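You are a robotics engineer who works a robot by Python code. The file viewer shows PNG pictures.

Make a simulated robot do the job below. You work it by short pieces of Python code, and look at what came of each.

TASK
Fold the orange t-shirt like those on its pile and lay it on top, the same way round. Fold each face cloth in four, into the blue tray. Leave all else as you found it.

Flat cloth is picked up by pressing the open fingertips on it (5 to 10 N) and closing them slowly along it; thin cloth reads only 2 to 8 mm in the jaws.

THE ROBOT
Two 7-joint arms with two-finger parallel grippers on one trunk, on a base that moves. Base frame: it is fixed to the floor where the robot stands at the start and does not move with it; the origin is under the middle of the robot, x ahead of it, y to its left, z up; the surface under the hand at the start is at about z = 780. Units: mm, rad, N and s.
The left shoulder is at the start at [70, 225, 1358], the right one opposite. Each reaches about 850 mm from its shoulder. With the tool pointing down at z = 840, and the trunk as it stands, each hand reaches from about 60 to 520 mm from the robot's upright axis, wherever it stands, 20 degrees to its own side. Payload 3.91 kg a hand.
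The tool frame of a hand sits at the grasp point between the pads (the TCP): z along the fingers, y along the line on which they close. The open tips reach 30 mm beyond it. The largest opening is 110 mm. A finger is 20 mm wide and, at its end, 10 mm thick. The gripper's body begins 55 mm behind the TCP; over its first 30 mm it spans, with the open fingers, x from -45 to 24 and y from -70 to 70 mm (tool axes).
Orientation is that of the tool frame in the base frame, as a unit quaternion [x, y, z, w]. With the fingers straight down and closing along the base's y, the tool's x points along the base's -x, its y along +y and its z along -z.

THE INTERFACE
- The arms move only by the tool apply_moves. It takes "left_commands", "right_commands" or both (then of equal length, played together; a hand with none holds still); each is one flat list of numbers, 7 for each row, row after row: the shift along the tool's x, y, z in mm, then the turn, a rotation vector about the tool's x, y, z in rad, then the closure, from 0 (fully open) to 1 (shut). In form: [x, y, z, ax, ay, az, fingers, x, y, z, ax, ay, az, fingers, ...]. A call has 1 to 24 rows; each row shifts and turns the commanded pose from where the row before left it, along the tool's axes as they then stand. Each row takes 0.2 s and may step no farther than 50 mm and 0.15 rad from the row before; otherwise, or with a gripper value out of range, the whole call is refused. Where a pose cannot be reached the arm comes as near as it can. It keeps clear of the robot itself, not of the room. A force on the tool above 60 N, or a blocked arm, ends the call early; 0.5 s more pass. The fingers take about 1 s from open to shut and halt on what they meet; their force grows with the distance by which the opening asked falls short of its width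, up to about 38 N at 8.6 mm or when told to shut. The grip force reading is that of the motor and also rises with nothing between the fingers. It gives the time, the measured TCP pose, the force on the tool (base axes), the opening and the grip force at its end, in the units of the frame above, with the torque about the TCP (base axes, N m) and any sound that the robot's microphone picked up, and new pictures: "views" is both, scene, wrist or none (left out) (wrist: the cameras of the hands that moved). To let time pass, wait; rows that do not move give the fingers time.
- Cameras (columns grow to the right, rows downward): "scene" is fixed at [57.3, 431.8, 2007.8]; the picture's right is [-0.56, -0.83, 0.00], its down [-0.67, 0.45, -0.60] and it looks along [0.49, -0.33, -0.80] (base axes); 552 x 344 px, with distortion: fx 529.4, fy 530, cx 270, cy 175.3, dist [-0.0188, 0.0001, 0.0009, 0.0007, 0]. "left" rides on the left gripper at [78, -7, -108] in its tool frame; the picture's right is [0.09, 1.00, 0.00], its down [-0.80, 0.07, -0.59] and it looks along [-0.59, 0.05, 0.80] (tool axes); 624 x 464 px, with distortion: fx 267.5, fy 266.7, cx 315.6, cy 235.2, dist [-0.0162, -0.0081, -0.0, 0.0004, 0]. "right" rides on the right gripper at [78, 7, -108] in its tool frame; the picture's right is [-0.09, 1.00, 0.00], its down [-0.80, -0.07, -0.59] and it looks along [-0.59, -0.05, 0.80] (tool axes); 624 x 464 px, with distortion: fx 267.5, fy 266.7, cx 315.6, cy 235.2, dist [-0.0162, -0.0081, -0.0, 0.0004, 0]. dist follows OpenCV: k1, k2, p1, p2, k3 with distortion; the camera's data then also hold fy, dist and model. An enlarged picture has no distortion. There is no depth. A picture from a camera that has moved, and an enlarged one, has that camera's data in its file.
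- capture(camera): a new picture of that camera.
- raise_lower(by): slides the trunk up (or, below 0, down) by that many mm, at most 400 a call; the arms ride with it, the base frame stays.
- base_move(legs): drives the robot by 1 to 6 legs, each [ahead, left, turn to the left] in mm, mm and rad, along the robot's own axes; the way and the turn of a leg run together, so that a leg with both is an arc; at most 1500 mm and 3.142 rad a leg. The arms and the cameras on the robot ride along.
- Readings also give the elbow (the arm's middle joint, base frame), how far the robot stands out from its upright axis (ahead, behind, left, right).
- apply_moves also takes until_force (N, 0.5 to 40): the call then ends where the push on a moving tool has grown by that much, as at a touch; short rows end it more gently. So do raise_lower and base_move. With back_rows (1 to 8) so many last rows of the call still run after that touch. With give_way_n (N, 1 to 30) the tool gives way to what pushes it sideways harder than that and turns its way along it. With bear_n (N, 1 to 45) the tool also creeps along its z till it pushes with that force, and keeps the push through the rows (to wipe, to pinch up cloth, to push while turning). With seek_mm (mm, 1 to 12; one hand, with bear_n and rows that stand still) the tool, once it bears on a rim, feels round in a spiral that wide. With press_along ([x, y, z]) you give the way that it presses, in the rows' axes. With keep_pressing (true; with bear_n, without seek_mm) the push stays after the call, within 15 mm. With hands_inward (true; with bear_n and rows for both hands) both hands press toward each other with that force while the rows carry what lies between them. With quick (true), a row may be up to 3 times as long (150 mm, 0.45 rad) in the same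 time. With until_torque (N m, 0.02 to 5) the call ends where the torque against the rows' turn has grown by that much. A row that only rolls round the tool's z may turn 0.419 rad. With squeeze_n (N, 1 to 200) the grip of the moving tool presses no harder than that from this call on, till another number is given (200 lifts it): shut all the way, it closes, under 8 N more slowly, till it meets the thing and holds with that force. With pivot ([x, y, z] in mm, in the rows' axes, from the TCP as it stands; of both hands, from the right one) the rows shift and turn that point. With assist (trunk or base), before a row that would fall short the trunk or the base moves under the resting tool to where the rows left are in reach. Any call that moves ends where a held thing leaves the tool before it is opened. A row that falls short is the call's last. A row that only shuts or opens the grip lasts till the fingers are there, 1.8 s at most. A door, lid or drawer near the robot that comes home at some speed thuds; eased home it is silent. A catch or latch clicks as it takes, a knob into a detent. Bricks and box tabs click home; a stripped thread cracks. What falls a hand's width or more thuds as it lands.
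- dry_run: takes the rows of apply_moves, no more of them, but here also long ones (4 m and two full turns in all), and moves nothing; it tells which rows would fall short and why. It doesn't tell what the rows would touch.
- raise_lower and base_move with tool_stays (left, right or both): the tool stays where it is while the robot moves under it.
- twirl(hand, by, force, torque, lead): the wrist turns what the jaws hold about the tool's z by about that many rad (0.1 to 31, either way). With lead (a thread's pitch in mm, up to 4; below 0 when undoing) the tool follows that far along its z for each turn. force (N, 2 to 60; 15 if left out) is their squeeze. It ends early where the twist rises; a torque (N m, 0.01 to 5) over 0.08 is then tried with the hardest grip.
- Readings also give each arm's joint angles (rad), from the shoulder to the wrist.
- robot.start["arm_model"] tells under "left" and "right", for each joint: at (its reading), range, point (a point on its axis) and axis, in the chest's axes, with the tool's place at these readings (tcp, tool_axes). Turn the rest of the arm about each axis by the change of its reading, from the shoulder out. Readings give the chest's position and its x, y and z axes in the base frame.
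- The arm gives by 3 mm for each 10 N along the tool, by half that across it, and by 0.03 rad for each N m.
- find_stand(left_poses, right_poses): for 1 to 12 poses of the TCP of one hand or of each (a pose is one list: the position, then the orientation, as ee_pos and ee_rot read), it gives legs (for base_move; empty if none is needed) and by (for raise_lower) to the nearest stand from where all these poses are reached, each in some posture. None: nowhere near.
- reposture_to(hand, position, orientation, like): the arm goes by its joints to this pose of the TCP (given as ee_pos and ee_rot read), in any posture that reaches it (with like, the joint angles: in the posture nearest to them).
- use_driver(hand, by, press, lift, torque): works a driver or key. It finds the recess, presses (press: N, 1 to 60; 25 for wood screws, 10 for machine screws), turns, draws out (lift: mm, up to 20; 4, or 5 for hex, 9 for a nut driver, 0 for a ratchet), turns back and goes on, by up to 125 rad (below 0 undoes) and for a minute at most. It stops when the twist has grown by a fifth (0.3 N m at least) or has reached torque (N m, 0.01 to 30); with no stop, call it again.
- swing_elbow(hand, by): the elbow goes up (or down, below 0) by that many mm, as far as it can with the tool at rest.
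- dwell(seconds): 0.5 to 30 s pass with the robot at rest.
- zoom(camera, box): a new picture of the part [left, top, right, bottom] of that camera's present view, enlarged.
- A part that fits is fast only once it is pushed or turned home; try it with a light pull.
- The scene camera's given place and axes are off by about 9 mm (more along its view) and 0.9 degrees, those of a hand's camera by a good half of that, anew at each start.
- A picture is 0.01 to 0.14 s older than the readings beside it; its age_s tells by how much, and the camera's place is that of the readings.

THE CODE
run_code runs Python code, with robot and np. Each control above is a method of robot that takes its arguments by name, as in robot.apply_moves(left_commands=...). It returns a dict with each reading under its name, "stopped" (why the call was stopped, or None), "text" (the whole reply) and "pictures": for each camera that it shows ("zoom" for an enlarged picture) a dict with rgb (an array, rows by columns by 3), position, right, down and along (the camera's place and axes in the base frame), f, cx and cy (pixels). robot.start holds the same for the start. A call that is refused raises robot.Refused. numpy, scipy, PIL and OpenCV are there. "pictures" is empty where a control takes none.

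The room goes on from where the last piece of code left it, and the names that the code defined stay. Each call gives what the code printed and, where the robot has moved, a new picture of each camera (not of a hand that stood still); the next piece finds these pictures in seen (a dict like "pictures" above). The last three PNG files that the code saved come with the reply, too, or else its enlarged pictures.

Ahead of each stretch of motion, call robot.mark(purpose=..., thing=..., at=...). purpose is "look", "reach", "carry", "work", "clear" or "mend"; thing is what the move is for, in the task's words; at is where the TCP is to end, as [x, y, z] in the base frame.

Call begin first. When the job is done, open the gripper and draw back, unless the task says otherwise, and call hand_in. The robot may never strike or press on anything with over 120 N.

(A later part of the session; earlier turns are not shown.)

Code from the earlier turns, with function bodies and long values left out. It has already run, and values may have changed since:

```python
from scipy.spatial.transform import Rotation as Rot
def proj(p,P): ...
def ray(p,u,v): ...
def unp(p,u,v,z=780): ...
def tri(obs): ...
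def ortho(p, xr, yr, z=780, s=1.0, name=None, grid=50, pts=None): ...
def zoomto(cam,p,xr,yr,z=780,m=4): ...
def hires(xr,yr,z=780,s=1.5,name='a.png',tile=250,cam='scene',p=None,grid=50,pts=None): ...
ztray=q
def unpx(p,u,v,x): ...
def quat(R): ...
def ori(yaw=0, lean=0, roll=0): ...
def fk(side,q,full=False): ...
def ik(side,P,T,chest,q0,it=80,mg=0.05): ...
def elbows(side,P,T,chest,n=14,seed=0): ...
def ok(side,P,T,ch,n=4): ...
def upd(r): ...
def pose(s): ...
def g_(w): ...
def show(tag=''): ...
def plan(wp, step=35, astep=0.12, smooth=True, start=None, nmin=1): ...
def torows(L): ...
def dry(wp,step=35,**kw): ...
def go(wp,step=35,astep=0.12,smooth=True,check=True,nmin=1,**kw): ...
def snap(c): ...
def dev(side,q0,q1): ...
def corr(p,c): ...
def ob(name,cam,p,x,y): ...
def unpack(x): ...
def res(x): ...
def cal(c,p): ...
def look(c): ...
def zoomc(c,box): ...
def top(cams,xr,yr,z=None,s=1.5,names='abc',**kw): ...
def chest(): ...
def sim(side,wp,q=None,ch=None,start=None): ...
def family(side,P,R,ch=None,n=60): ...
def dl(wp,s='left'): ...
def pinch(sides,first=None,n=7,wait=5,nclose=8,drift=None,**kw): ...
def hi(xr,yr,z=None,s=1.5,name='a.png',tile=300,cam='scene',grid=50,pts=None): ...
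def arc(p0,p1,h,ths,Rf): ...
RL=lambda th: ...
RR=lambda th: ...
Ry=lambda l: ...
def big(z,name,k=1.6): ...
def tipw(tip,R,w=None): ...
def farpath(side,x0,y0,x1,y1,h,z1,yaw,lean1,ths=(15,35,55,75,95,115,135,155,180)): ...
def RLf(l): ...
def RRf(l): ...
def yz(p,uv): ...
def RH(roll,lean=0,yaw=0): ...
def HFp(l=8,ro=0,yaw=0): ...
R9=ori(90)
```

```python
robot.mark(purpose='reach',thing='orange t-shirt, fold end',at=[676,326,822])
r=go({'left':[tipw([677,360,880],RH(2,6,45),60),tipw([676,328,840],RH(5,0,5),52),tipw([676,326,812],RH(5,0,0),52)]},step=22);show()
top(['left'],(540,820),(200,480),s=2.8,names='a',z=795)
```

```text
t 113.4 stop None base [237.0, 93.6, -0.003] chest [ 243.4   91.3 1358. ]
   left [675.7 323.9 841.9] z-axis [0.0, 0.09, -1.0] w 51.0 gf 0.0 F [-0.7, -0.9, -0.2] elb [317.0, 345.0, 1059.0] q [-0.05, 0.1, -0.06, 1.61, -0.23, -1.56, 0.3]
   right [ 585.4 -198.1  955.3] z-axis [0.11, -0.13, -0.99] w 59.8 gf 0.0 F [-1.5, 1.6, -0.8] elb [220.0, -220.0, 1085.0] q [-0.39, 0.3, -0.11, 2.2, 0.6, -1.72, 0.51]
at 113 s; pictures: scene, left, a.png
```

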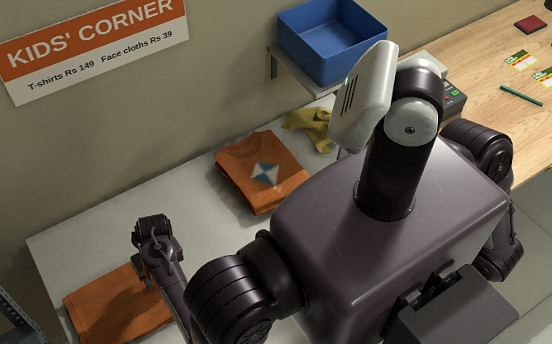

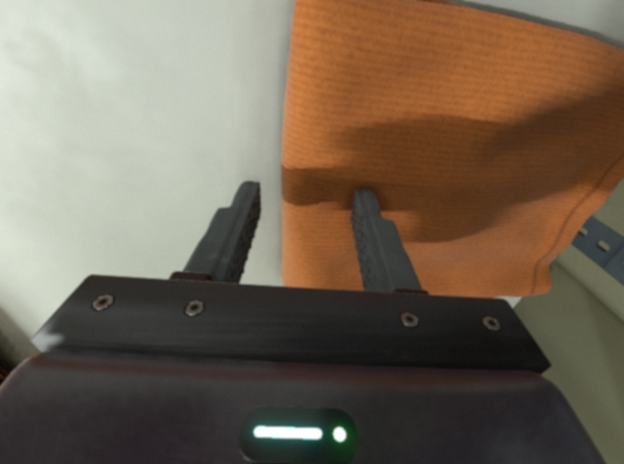

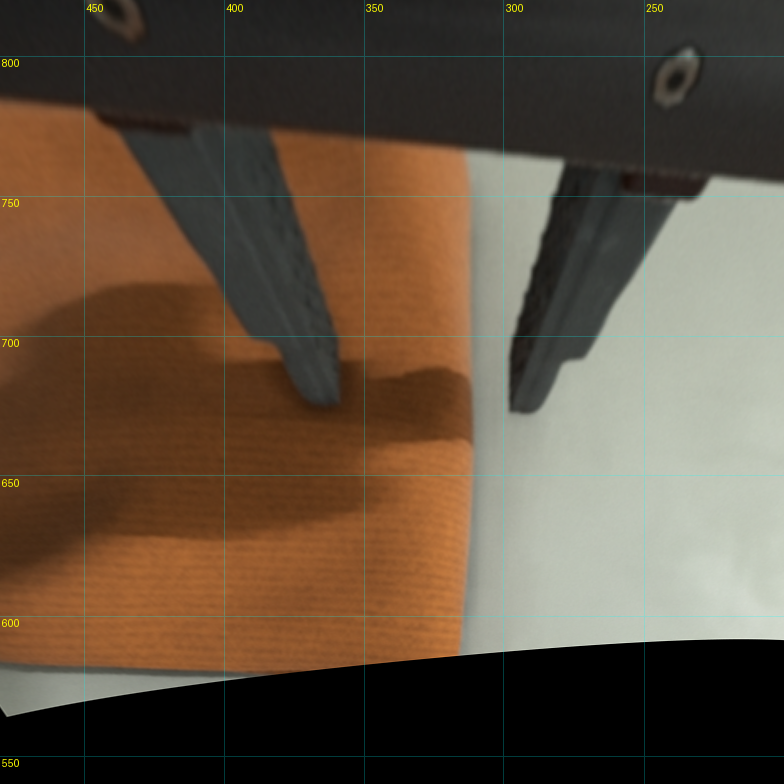

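```python
robot.mark(purpose='reach',thing='orange t-shirt, fold end',at=[676,346,815])
r=go({'left':[tipw([676,328,792],RH(5,0,0),52)]},step=12)
r=pinch(['left'],first={'left':[0,0,-3]},drift={'left':[0,21,0]},wait=5,nclose=7,n=7);show()
big(zoomc('left',[180,10,440,300]),'a.png',1.2)
hi((500,900),(150,620),name='c.png',tile=350,z=803,s=2)
```

```text
t 117.4 stop None base [237.0, 93.5, -0.003] chest [ 242.5   90.2 1358. ]
   left [676.9 344.7 816.1] z-axis [0.0, 0.09, -1.0] w 5.7 gf 28.9 F [-1.1, -3.5, 6.7] elb [320.0, 348.0, 1059.0] q [-0.04, 0.11, -0.01, 1.52, -0.25, -1.48, 0.26]
   right [ 585.1 -198.9  955.2] z-axis [0.11, -0.13, -0.99] w 59.8 gf 0.1 F [-1.2, 1.9, -0.4] elb [220.0, -220.0, 1084.0] q [-0.38, 0.3, -0.11, 2.2, 0.6, -1.72, 0.51]
at 117 s; pictures: scene, left, a.png, c.png
```

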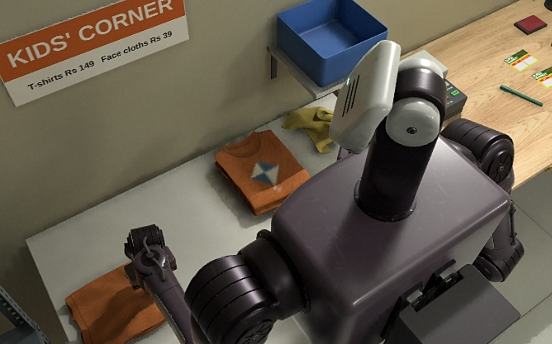

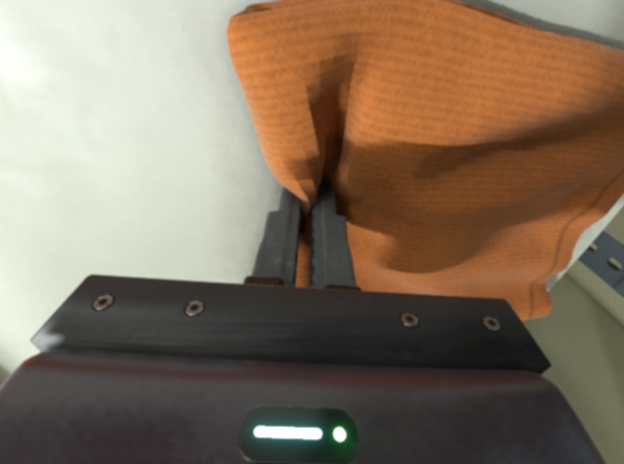

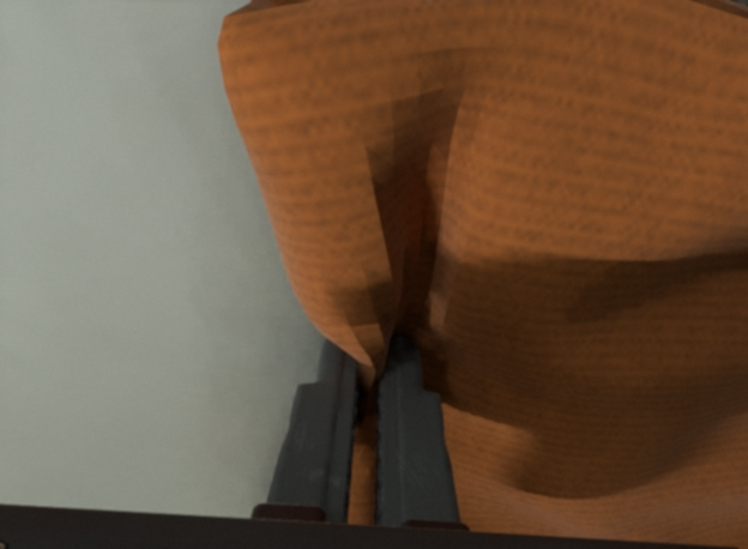

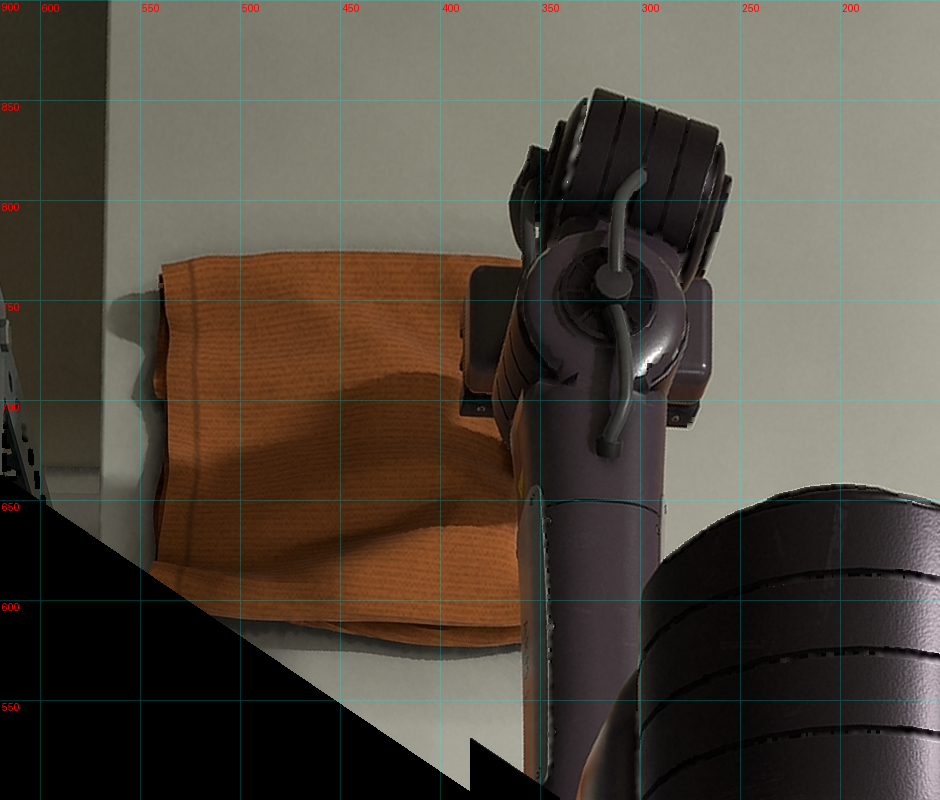

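```python
def RS(yaw,roll): return Rot.from_euler('z',yaw,degrees=True).as_matrix()@ori(0,0,roll)
p,R=pose('left')
LIFT=[tipw([680,355,950],RS(15,0)),tipw([690,340,1020],RS(45,-10)),tipw([700,290,1065],RS(90,-35))]
o=sim('left',LIFT,ch=chest()+[0,0,80],start={'left':(p+[0,0,80],R,1)})
for p_,q,e,el in o[::4]+[o[-1]]: print(p_,np.round(q,2).tolist(),round(e),el)
LAY=[tipw([890,-72,1065],RS(90,-40)),tipw([900,-72,1000],RS(90,-42)),tipw([820,-72,930],RS(90,-45)),tipw([750,-72,850],RS(90,-45))]
o2=sim('left',LAY,q=o[-1][1],ch=[296,-40,1438],start={'left':(o[-1][0]+[53,-131,0],RS(90,-35),1)})
for p_,q,e,el in o2[::5]+[o2[-1]]: print(p_,np.round(q,2).tolist(),round(e),el)
print(RS(90,-35)[:,2],RS(90,-35)[:,0])
zt_=cal('scene',ztray);k=552/1100
for X in (985,1000,1015):
    a=unpx(zt_,155*k,288*k,X);z=a[2];print('shelf BL',a,'FL',unp(zt_,462*k,598*k,z),'rim',unp(zt_,515*k,368*k,z+100),unp(zt_,218*k,92*k,z+100),unp(zt_,915*k,187*k,z+100))
```

```text
[676.9 344.7 896.1] [-0.03, 0.11, -0.01, 1.5, -0.25, -1.47, 0.26] 0 [ 322.1  345.7 1140.2]
[678.7 354.2 955. ] [-0.03, 0.0, 0.14, 1.67, -0.23, -1.64, 0.27] 0 [ 321.5  317.2 1138.4]
[ 683.5  351.6 1017.2] [-0.0, -0.1, 0.23, 1.83, -0.11, -1.78, 0.39] 0 [ 328.5  286.5 1139.9]
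[ 686.3  337.1 1061.6] [-0.05, -0.19, 0.22, 2.01, 0.05, -1.73, 0.64] 0 [ 313.3  260.4 1142.7]
[ 684.9  308.9 1085.7] [-0.25, -0.16, 0.03, 2.19, 0.24, -1.45, 1.01] 0 [ 256.9  265.9 1146.4]
[ 682.8  290.  1089.6] [-0.32, 0.04, -0.19, 2.23, 0.45, -1.28, 1.29] 0 [ 234.5  322.1 1147.7]
[ 735.8  159.  1089.6] [-0.32, 0.05, -0.2, 2.23, 0.46, -1.28, 1.29] 0 [ 287.9  193.3 1147.8]
[ 789.1   55.5 1089.5] [0.1, 0.26, -0.71, 1.97, 0.77, -1.34, 1.55] 0 [ 407.9  247.7 1148.7]
[ 830.4  -20.9 1089.2] [0.32, 0.12, -0.88, 1.71, 0.82, -1.32, 1.63] 0 [ 470.2  203.5 1158.7]
[ 859.4  -64.3 1088.6] [0.41, -0.01, -0.89, 1.52, 0.79, -1.26, 1.68] 0 [ 493.3  164.2 1168.5]
[ 876.2  -72.  1067.3] [0.39, -0.06, -0.84, 1.41, 0.72, -1.14, 1.71] 0 [ 489.4  148.7 1168.2]
[864.1 -72.  996.3] [0.29, -0.08, -0.83, 1.28, 0.64, -0.91, 1.79] 0 [ 462.7  145.  1157.7]
[796.9 -72.  949.4] [0.15, -0.01, -0.95, 1.34, 0.75, -0.78, 1.82] 0 [ 418.6  163.2 1144. ]
[747.3 -72.  894.5] [0.06, -0.0, -1.0, 1.26, 0.77, -0.64, 1.9] 0 [ 390.9  165.3 1139.9]
[728.8 -72.  871.2] [0.03, -0.01, -1.01, 1.2, 0.77, -0.58, 1.94] 0 [ 382.9  162.8 1139.4]
[ 0.6 -0.  -0.8] [-0. -1.  0.]
shelf BL [ 985.  -200.  1086.2] FL [ 763.6 -196.  1086.2] rim [ 772.3 -217.7 1186.2] [ 970.3 -220.2 1186.2] [ 769.1 -413.7 1186.2]
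shelf BL [1000.  -210.2 1071.3] FL [ 775.  -206.2 1071.3] rim [ 785.2 -229.5 1171.3] [ 986.8 -232.  1171.3] [ 782.  -429.  1171.3]
shelf BL [1015.  -220.4 1056.3] FL [ 786.4 -216.3 1056.3] rim [ 798.2 -241.2 1156.3] [1003.4 -243.8 1156.3] [ 794.9 -444.3 1156.3]
at 117 s; pictures: none, as the robot has not moved
```

```python
robot.mark(purpose='carry',thing='orange t-shirt',at=[683,250,1090])
r=upd(robot.raise_lower(by=75));show()
LIFT=[tipw([682,345,950],RS(15,0)),tipw([690,310,1020],RS(45,-10)),tipw([700,250,1065],RS(90,-35))]
r=go({'left':LIFT},step=20,astep=.1);show()
big(zoomc('scene',[90,160,250,320]),'a.png',1.6)
```

```text
t 118.9 stop None base [237.0, 93.6, -0.003] chest [ 243.5   91.5 1433.5]
   left [675.7 346.5 887.4] z-axis [0.0, 0.08, -1.0] w 5.5 gf 27.4 F [-1.5, -0.5, -2.4] elb [319.0, 349.0, 1135.0] q [-0.04, 0.11, -0.01, 1.51, -0.24, -1.47, 0.26]
   right [ 585.3 -197.9 1029.2] z-axis [0.11, -0.13, -0.99] w 59.8 gf 0.0 F [-1.2, -0.2, 0.1] elb [221.0, -222.0, 1161.0] q [-0.38, 0.31, -0.13, 2.2, 0.63, -1.71, 0.49]
 t 123.8 stop None base [237.0, 93.6, -0.003] chest [ 243.3   91.3 1432.7]
   left [ 683.3  250.6 1090.1] z-axis [0.57, -0.0, -0.82] w 4.9 gf 25.8 F [-0.2, -4.8, -1.8] elb [273.0, 412.0, 1151.0] q [-0.2, 0.36, -0.47, 2.23, 0.52, -1.34, 1.64]
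   right [ 585.4 -198.2 1029.9] z-axis [0.11, -0.13, -0.99] w 59.8 gf 0.1 F [-1.0, 0.0, 0.8] elb [221.0, -223.0, 1160.0] q [-0.38, 0.31, -0.12, 2.2, 0.63, -1.72, 0.49]
at 124 s; pictures: scene, right, left, a.png
```

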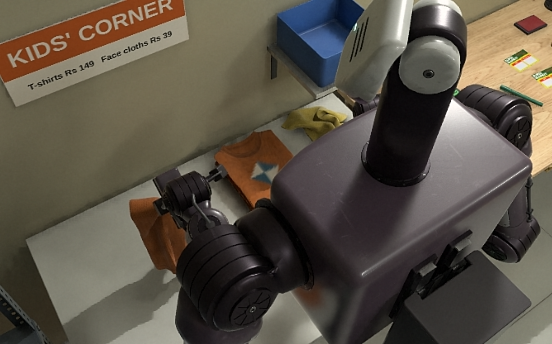

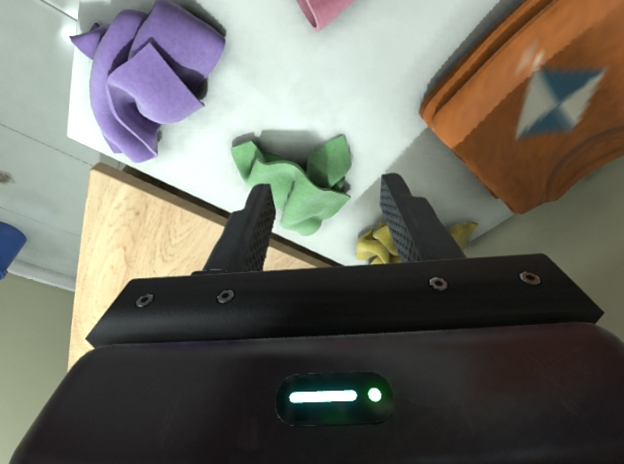

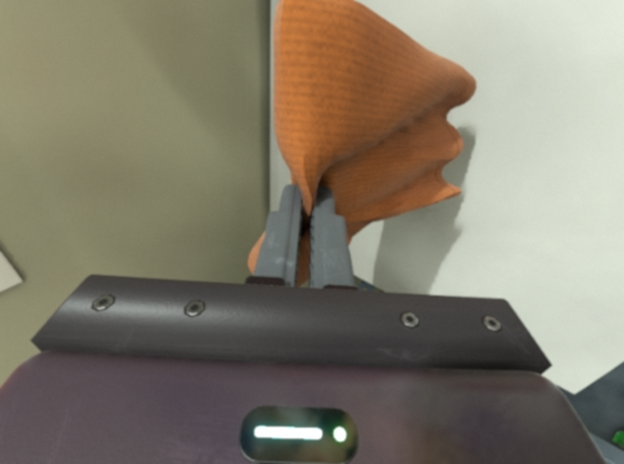

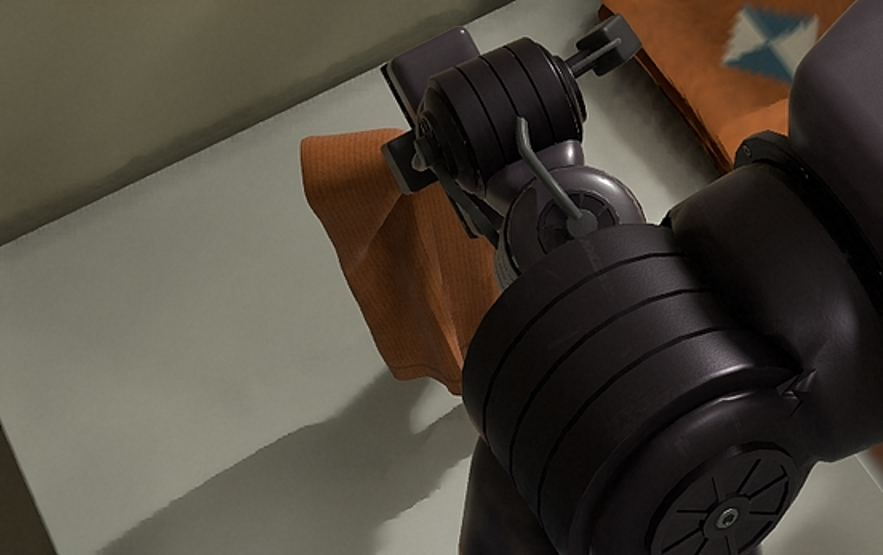

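```python
Lc=look('left')
for uv in ((472,80),(460,145),(460,192)): print([unp(Lc,*uv,z) for z in (880,850)])
robot.mark(purpose='carry',thing='orange t-shirt',at=[880,-72,1090])
r=upd(robot.base_move(legs=[[55,-130,0]]));show()
r=go({'left':[tipw([800,0,1075],RS(90,-38)),tipw([880,-70,1075],RS(90,-42))]},step=22,astep=.1);show()
```

```text
[array([663.1, 188.4, 880. ]), array([667. , 190.1, 850. ])]
[array([652.5, 243.2, 880. ]), array([655.2, 250.4, 850. ])]
[array([635.1, 288.2, 880. ]), array([636.1, 299.9, 850. ])]
 t 128.0 stop None base [296.1, -38.5, -0.001] chest [ 297.3  -41.  1432.7]
   left [ 736.8  119.4 1090.4] z-axis [0.57, 0.0, -0.82] w 4.9 gf 25.7 F [-0.7, -2.6, -3.3] elb [326.0, 282.0, 1151.0] q [-0.2, 0.36, -0.47, 2.23, 0.52, -1.34, 1.64]
   right [ 639.4 -329.5 1029.6] z-axis [0.11, -0.13, -0.99] w 59.8 gf 0.0 F [-2.0, 0.3, -0.1] elb [275.0, -355.0, 1160.0] q [-0.38, 0.32, -0.13, 2.2, 0.63, -1.72, 0.5]
 t 130.7 stop None base [296.1, -38.4, -0.001] chest [ 298.6  -41.3 1432.7]
   left [ 860.8  -70.  1097.8] z-axis [0.66, -0.0, -0.75] w 4.7 gf 25.8 F [0.7, -3.4, -3.3] elb [518.0, 201.0, 1175.0] q [0.5, 0.11, -1.02, 1.59, 0.62, -1.33, 1.98]
   right [ 639.7 -329.3 1029.6] z-axis [0.11, -0.13, -0.99] w 59.8 gf 0.1 F [-1.1, 0.2, -0.7] elb [275.0, -356.0, 1161.0] q [-0.39, 0.32, -0.13, 2.21, 0.63, -1.72, 0.5]
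at 131 s; pictures: scene, right, left
```

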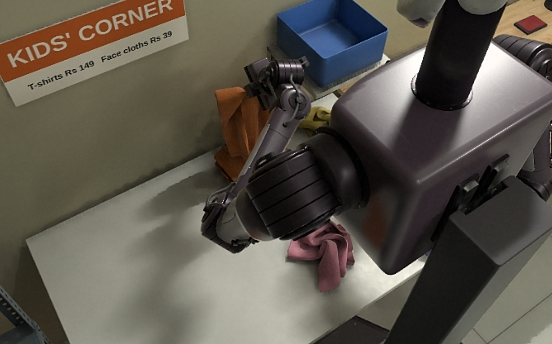

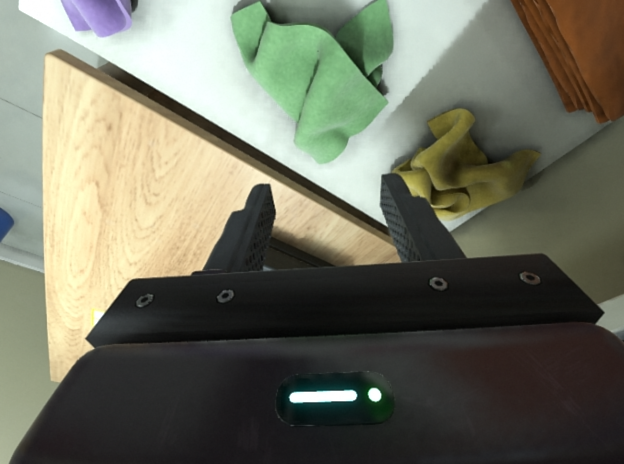

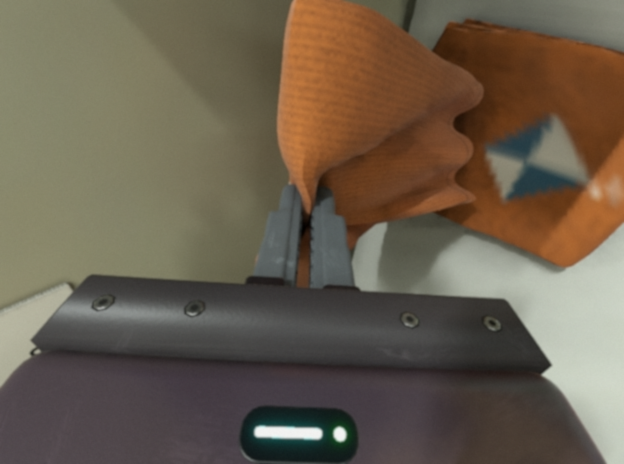

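```python
ZS=zoomc('scene',[180,50,320,200]);big(ZS,'a.png',1.8)
ZL=zoomc('left',[230,0,530,280]);big(ZL,'b.png',1.4)
Lc=look('left')
for uv in ((478,88),(468,150),(472,200)): print([unp(Lc,*uv,z) for z in (890,860)])
print('wall foot',unp(Lc,408,25,783),unp(Lc,403,40,783),unp(Lc,413,10,783))
```

```text
[array([ 856.9, -126.9,  890. ]), array([ 863.6, -124.8,  860. ])]
[array([844.7, -75.8, 890. ]), array([850.2, -68.4, 860. ])]
[array([822.4, -31.3, 890. ]), array([825.6, -19.2, 860. ])]
wall foot [ 988.7 -173.8  783. ] [ 991.  -157.7  783. ] [ 986.6 -189.1  783. ]
at 134 s; pictures: a.png, b.png
```

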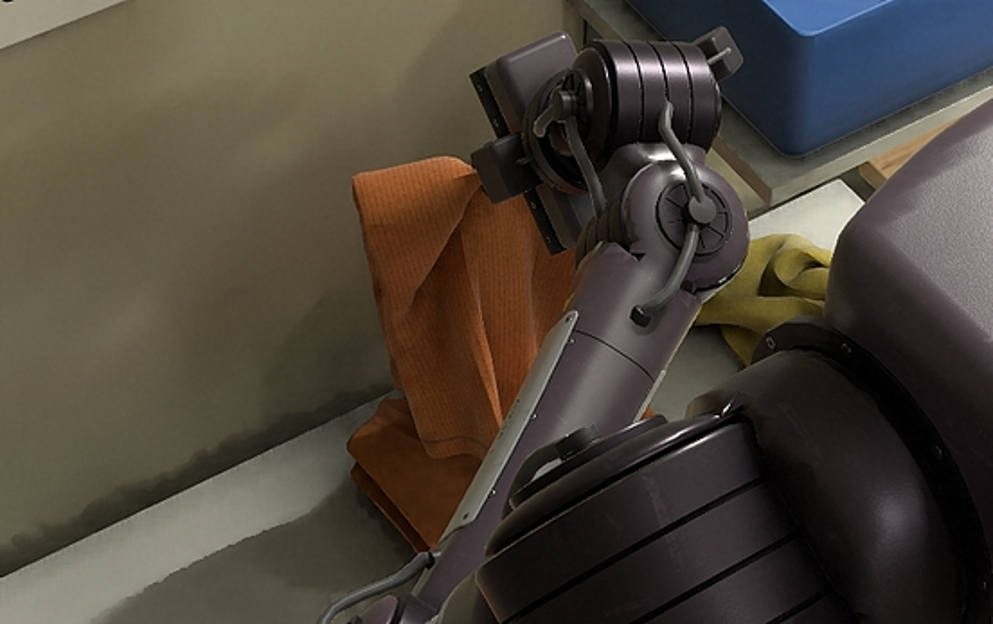

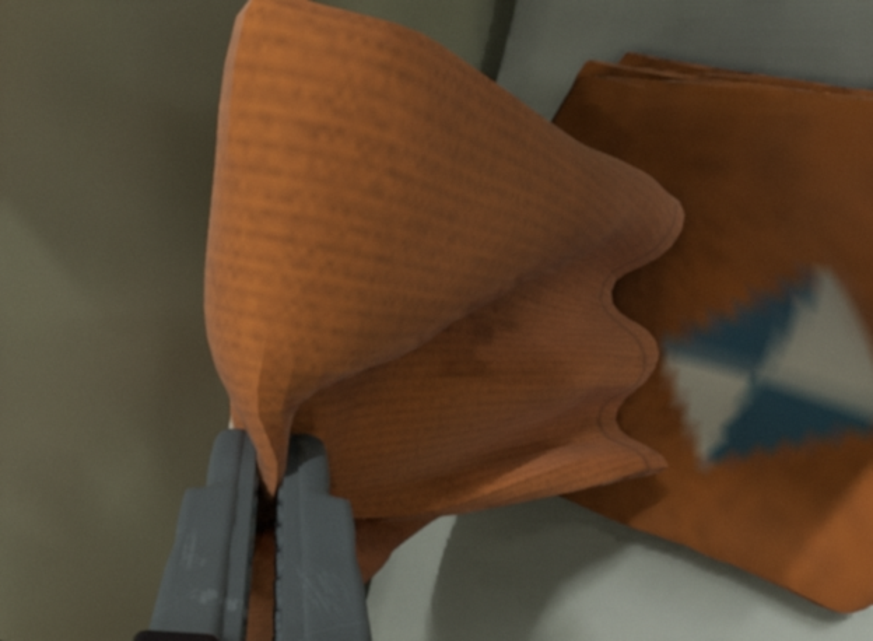

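```python
r=go({'left':[tipw([930,-72,1072],RS(90,-48)),tipw([960,-73,1058],RS(90,-52))]},step=14,astep=.06);show()
ZS=zoomc('scene',[180,50,320,200]);big(ZS,'a.png',1.8)
```

```text
t 136.3 stop None base [296.1, -38.4, -0.001] chest [ 298.6  -40.8 1433. ]
   left [ 935.6  -71.8 1076.6] z-axis [0.79, 0.0, -0.61] w 4.7 gf 25.3 F [-0.8, -2.5, -2.2] elb [533.0, 178.0, 1184.0] q [0.56, 0.03, -0.98, 1.29, 0.53, -1.0, 2.06]
   right [ 639.6 -329.1 1029.7] z-axis [0.11, -0.13, -0.99] w 59.8 gf 0.0 F [-1.1, 0.2, -0.8] elb [274.0, -355.0, 1161.0] q [-0.39, 0.32, -0.13, 2.2, 0.63, -1.72, 0.5]
at 136 s; pictures: scene, left, a.png
```

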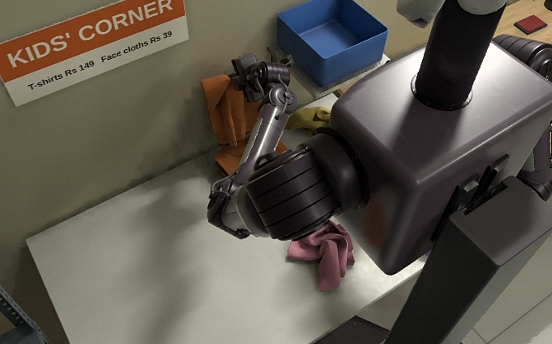

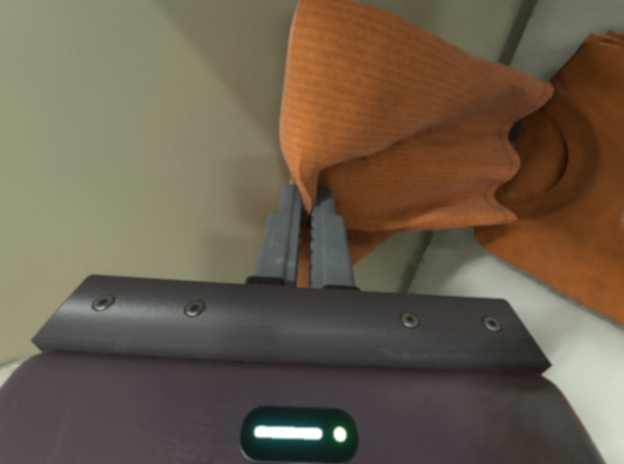

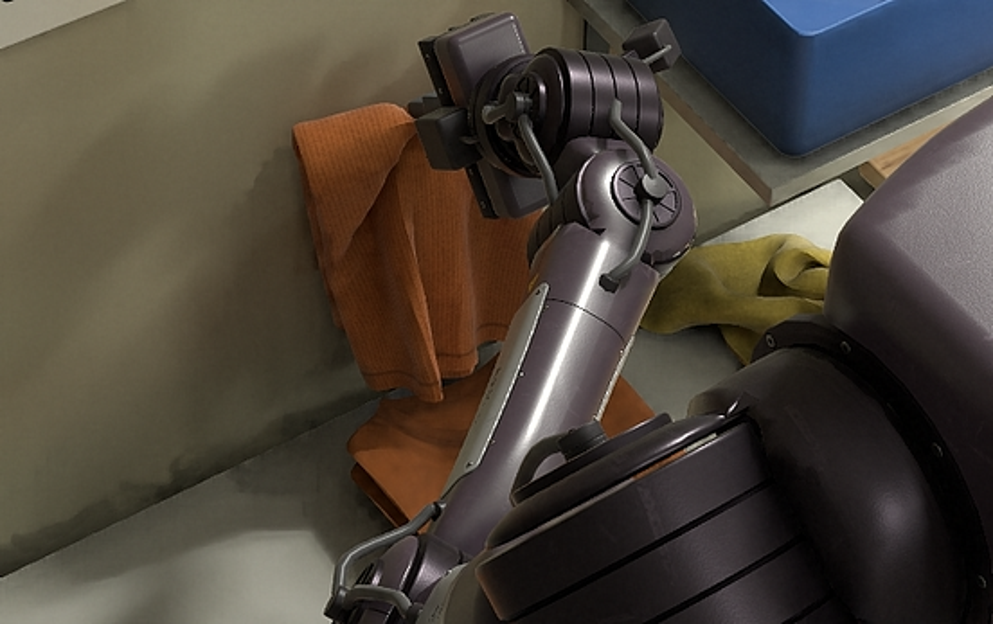

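```python
Lc=look('left');E=tri([(Lc,515,219),(ZS,441/1.8,400/1.8)]);print(E,[unp(Lc,*uv,E[2]) for uv in((552,90),(519,165),(508,140))])
dz=float(np.clip(E[2]-830,5,50));z0=1058-dz;print(dz)
r=go({'left':[tipw([956,-73,z0],RS(90,-52)),tipw([925,-73,z0-14],RS(90,-52)),tipw([880,-73,z0-42],RS(90,-52)),tipw([835,-73,z0-80],RS(90,-50))]},step=12,astep=.06);show()
ZS=zoomc('scene',[180,50,320,200]);big(ZS,'a.png',1.8)
```

```text
[894.1 -35.3 869.8] [array([ 917.8, -136.2,  869.8]), array([913.4, -79. , 869.8]), array([930.3, -95. , 869.8])]
39.8025412010702
 t 140.5 stop None base [296.1, -38.4, -0.001] chest [ 297.3  -40.6 1432.6]
   left [811.4 -72.5 957.8] z-axis [0.77, -0.0, -0.64] w 4.7 gf 25.0 F [0.1, -0.8, -0.6] elb [467.0, 202.0, 1151.0] q [0.33, 0.12, -1.21, 1.34, 0.77, -0.87, 2.1]
   right [ 639.2 -329.  1029.8] z-axis [0.11, -0.13, -0.99] w 59.8 gf 0.1 F [-0.9, -0.3, -0.6] elb [275.0, -356.0, 1160.0] q [-0.38, 0.32, -0.13, 2.2, 0.63, -1.72, 0.5]
at 141 s; pictures: scene, left, a.png
```

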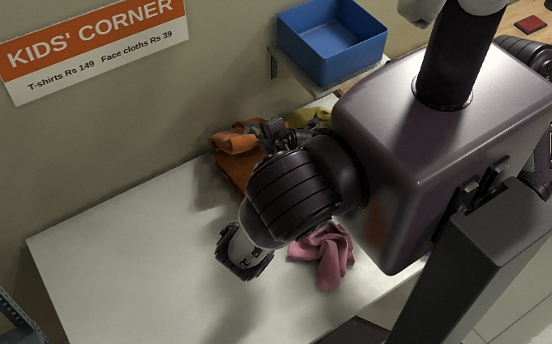

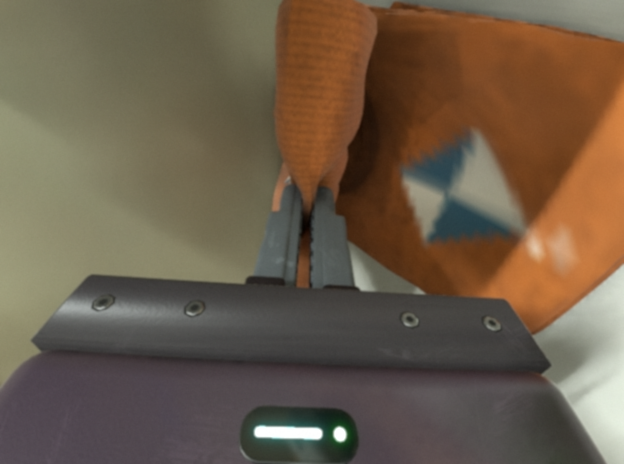

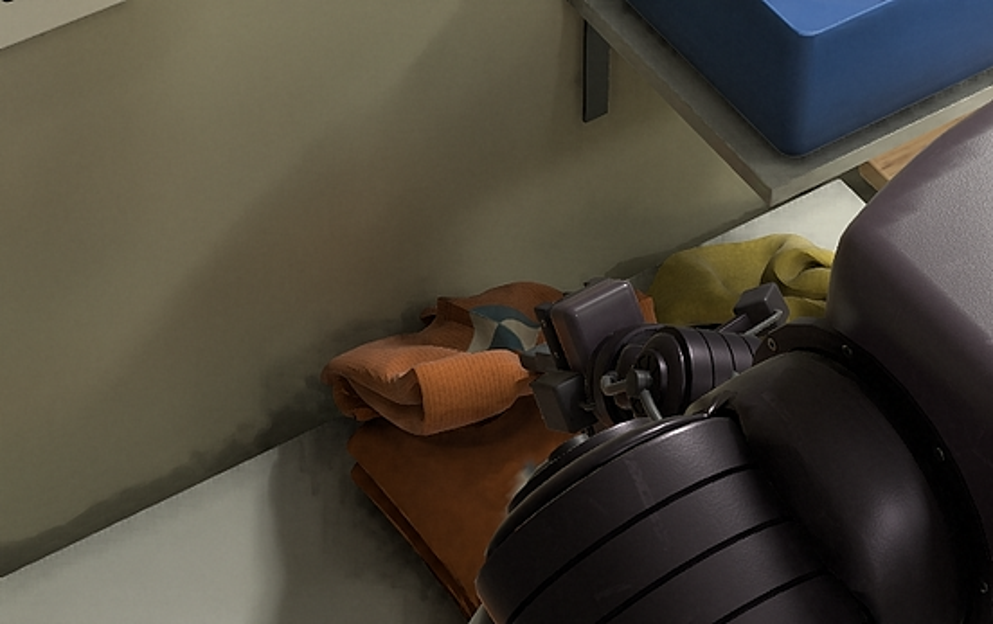

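```python
r=go({'left':[tipw([790,-73,912],RS(90,-48)),tipw([755,-73,884],RS(90,-46)),tipw([738,-73,864],RS(90,-45))]},step=12,astep=.06);show()
ZS=zoomc('scene',[195,100,305,200]);big(ZS,'a.png',1.8)
```

```text
t 143.7 stop None base [296.1, -38.4, -0.001] chest [ 297.   -40.6 1432.4]
   left [717.4 -72.9 885. ] z-axis [0.71, -0.0, -0.71] w 4.7 gf 25.3 F [0.9, -3.3, -3.8] elb [423.0, 205.0, 1138.0] q [0.18, 0.13, -1.32, 1.3, 0.86, -0.8, 2.15]
   right [ 639.3 -329.  1029.8] z-axis [0.11, -0.13, -0.99] w 59.8 gf 0.1 F [-0.8, -0.1, -0.4] elb [275.0, -356.0, 1160.0] q [-0.38, 0.32, -0.13, 2.2, 0.63, -1.72, 0.5]
at 144 s; pictures: scene, left, a.png
```

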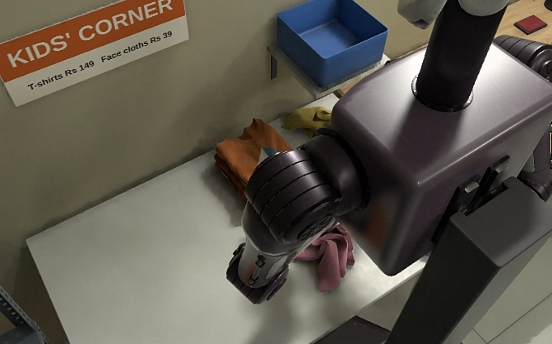

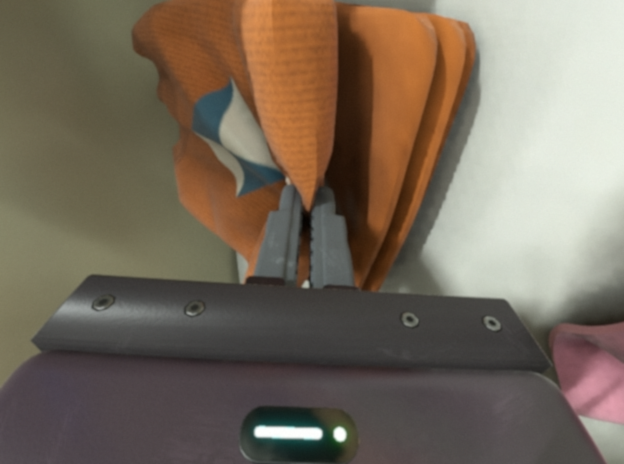

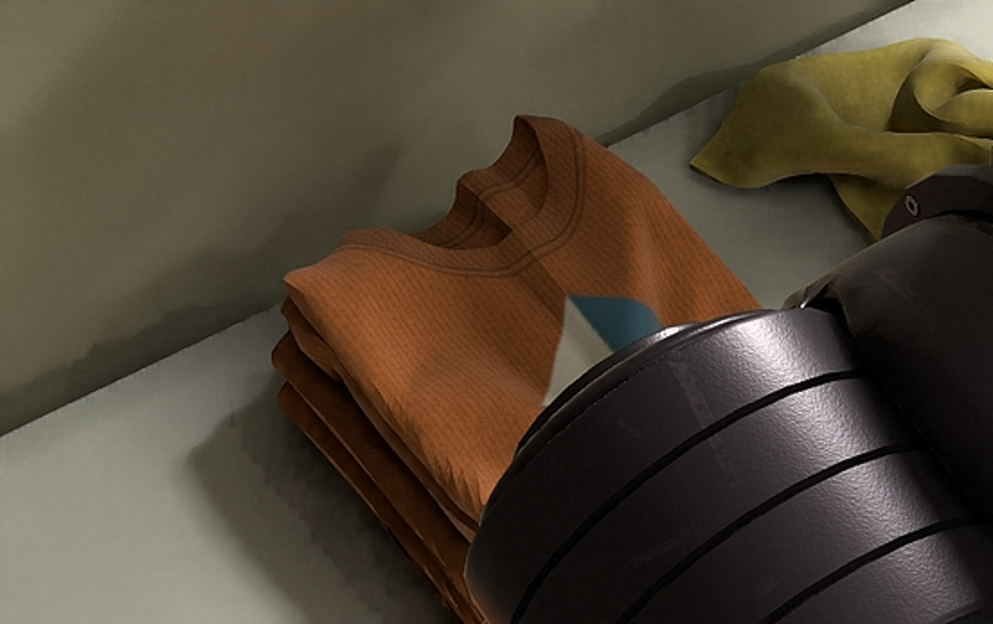

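```python
r=go({'left':[tipw([726,-72,850],RS(90,-45))]},step=10)
robot.mark(purpose='clear',thing='orange t-shirt',at=[660,-40,960])
r=go({'left':[tipw([726,-72,850],RS(90,-45),10),tipw([724,-72,852],RS(90,-45),32),tipw([690,-72,862],RS(90,-45),34),tipw([675,-66,890],RS(80,-38),34),tipw([720,-55,960],Ry(28)@ori(45),40)]},step=14,astep=.1);show()
ZS=zoomc('scene',[195,100,305,200]);big(ZS,'a.png',1.8)
top(['left'],(660,1000),(-240,100),s=2.4,names='b',z=848)
```

```text
t 147.8 stop None base [296.1, -38.4, -0.001] chest [ 297.7  -40.4 1433. ]
   left [706.  -54.  985.4] z-axis [0.47, 0.0, -0.88] w 40.8 gf 0.0 F [0.8, -2.0, -2.5] elb [454.0, 263.0, 1157.0] q [0.29, 0.32, -1.21, 1.78, 0.46, -1.4, 1.57]
   right [ 639.6 -328.8 1029.7] z-axis [0.11, -0.13, -0.99] w 59.8 gf 0.2 F [-0.9, -0.5, -1.1] elb [275.0, -355.0, 1161.0] q [-0.38, 0.32, -0.13, 2.2, 0.63, -1.72, 0.5]
at 148 s; pictures: scene, left, a.png, b.png
```

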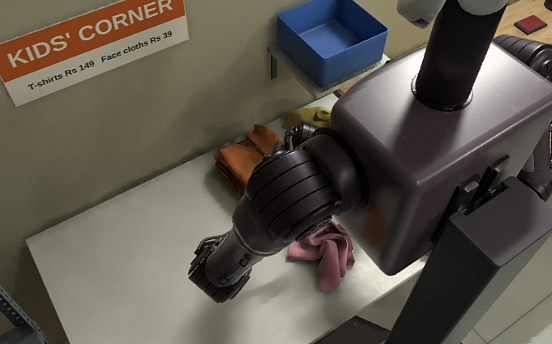

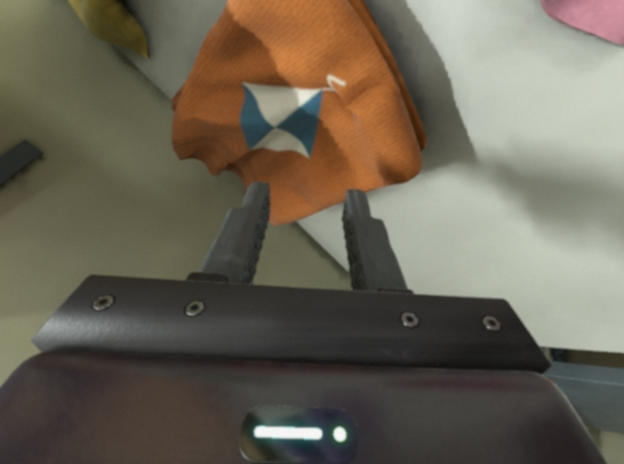

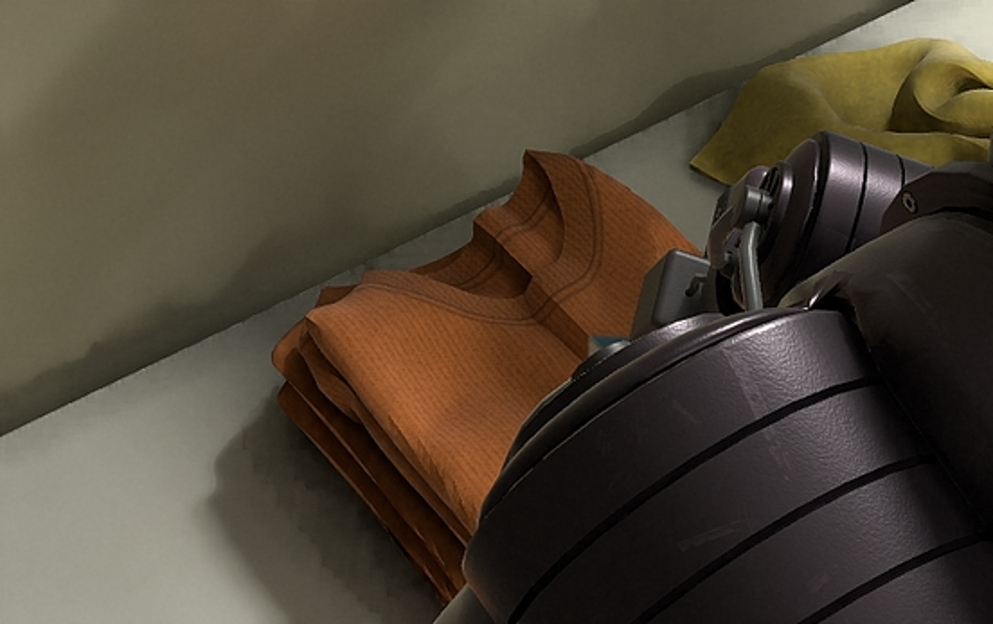

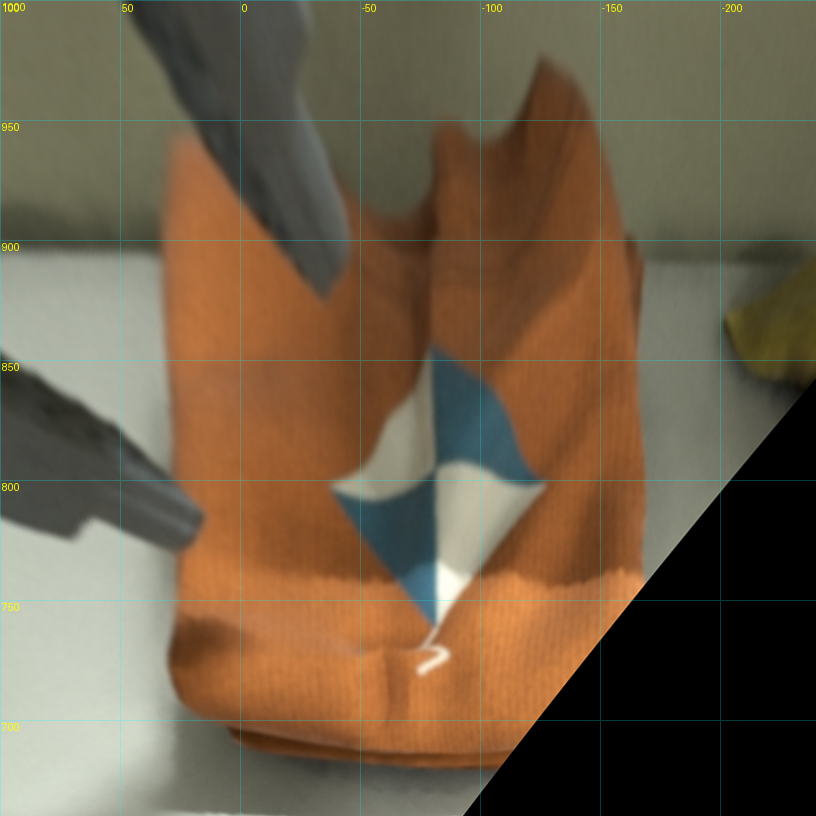

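```python
Lc=look('left')
def orth2px(p,x,y,z): return proj(p,[x,y,z])
for name,(x,y),(u,v) in (('neckR',(978,-126),(527,150)),('backneck',(950,-85),(478,212)),('shoulderL',(944,28),(312,315)),('kite top',(856,-79),(588,338))):
    print(name,tri([(Lc,*proj(Lc,[x,y,848])),(ZS,u/1.8,v/1.8)]))
big(zoomc('left',[150,0,450,240]),'a.png',1.7)
```

```text
neckR [ 933.1 -123.6  872.5]
backneck [918.4 -86.9 866.3]
shoulderL [902.9  11.  873. ]
kite top [822.5 -83.  875.2]
at 148 s; pictures: a.png
```

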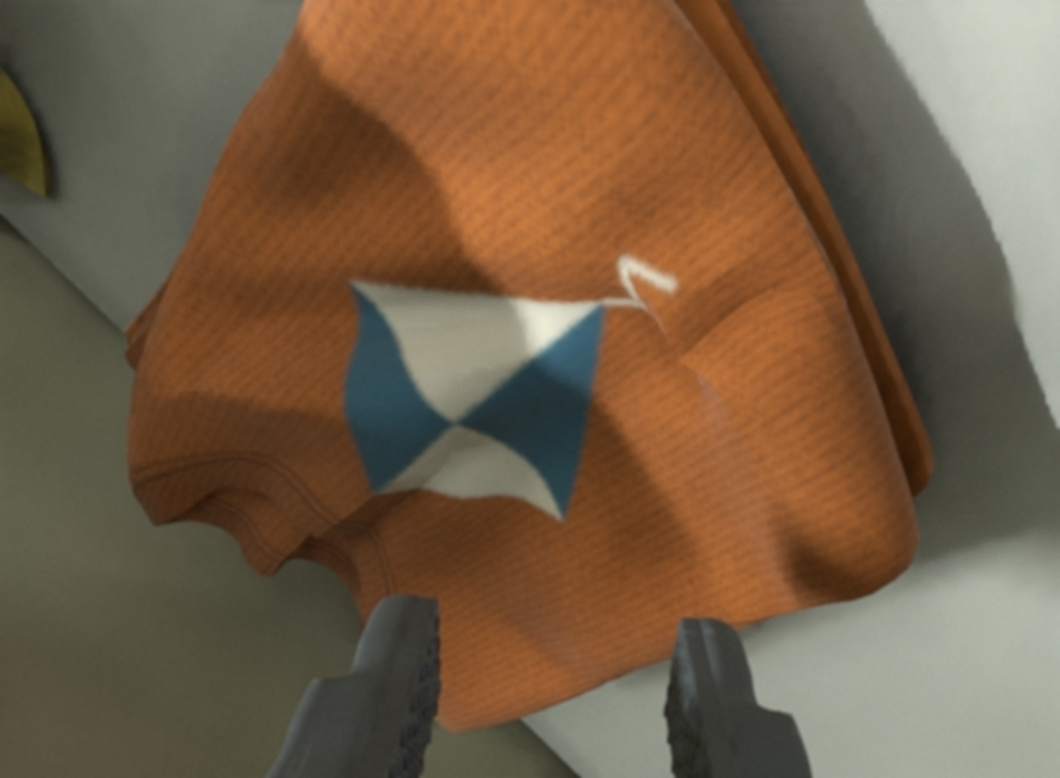

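```python
robot.mark(purpose='work',thing='orange t-shirt, smooth on the pile',at=[890,-72,872])
RP=ori(0,25)
r=go({'left':[tipw([800,-68,925],Ry(26)@ori(15),14),tipw([835,-73,880],RP,13),tipw([840,-74,850],RP,13)]},step=18,astep=.12)
r=go({'left':[tipw([842,-74,846],RP,25),tipw([848,-74,845],RP,70),tipw([858,-73,845],RP,110),tipw([872,-73,845],RP,110),tipw([890,-73,843],RP,110)]},step=6,nmin=10);show()
robot.mark(purpose='clear',thing='orange t-shirt',at=[700,40,990])
r=go({'left':[tipw([885,-73,890],RP,110),tipw([800,-50,945],ori(10,25),100),tipw([700,-20,975],ori(15,22),90)]},step=25);show()
ZS=zoomc('scene',[195,100,305,200]);big(ZS,'a.png',1.8)
top(['left'],(660,1000),(-240,100),s=2.4,names='b',z=855)
```

```text
t 152.8 stop None base [296.1, -38.3, -0.001] chest [ 292.   -40.4 1432.4]
   left [875.4 -77.  879. ] z-axis [0.42, -0.0, -0.91] w 107.9 gf 0.2 F [-9.5, -0.1, 24.4] elb [545.0, 136.0, 1197.0] q [0.61, -0.11, -0.94, 0.7, -0.13, -0.89, 1.03]
   right [ 636.8 -328.7 1030.6] z-axis [0.11, -0.13, -0.99] w 59.8 gf 0.0 F [-1.4, -0.4, 0.1] elb [277.0, -355.0, 1160.0] q [-0.38, 0.32, -0.13, 2.2, 0.63, -1.72, 0.5]
 t 155.5 stop None base [296.1, -38.4, -0.001] chest [ 297.6  -40.4 1432.3]
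   left [691.7 -19.1 989.9] z-axis [0.36, 0.1, -0.93] w 89.7 gf 0.0 F [0.4, -3.0, -2.0] elb [438.0, 273.1, 1154.0] q [0.22, 0.35, -1.04, 1.85, 0.07, -1.56, 1.26]
   right [ 639.8 -328.8 1029.8] z-axis [0.11, -0.13, -0.99] w 59.8 gf 0.0 F [-2.1, 0.4, 0.4] elb [276.0, -356.0, 1160.0] q [-0.38, 0.32, -0.13, 2.2, 0.63, -1.72, 0.5]
at 156 s; pictures: scene, left, a.png, b.png
```

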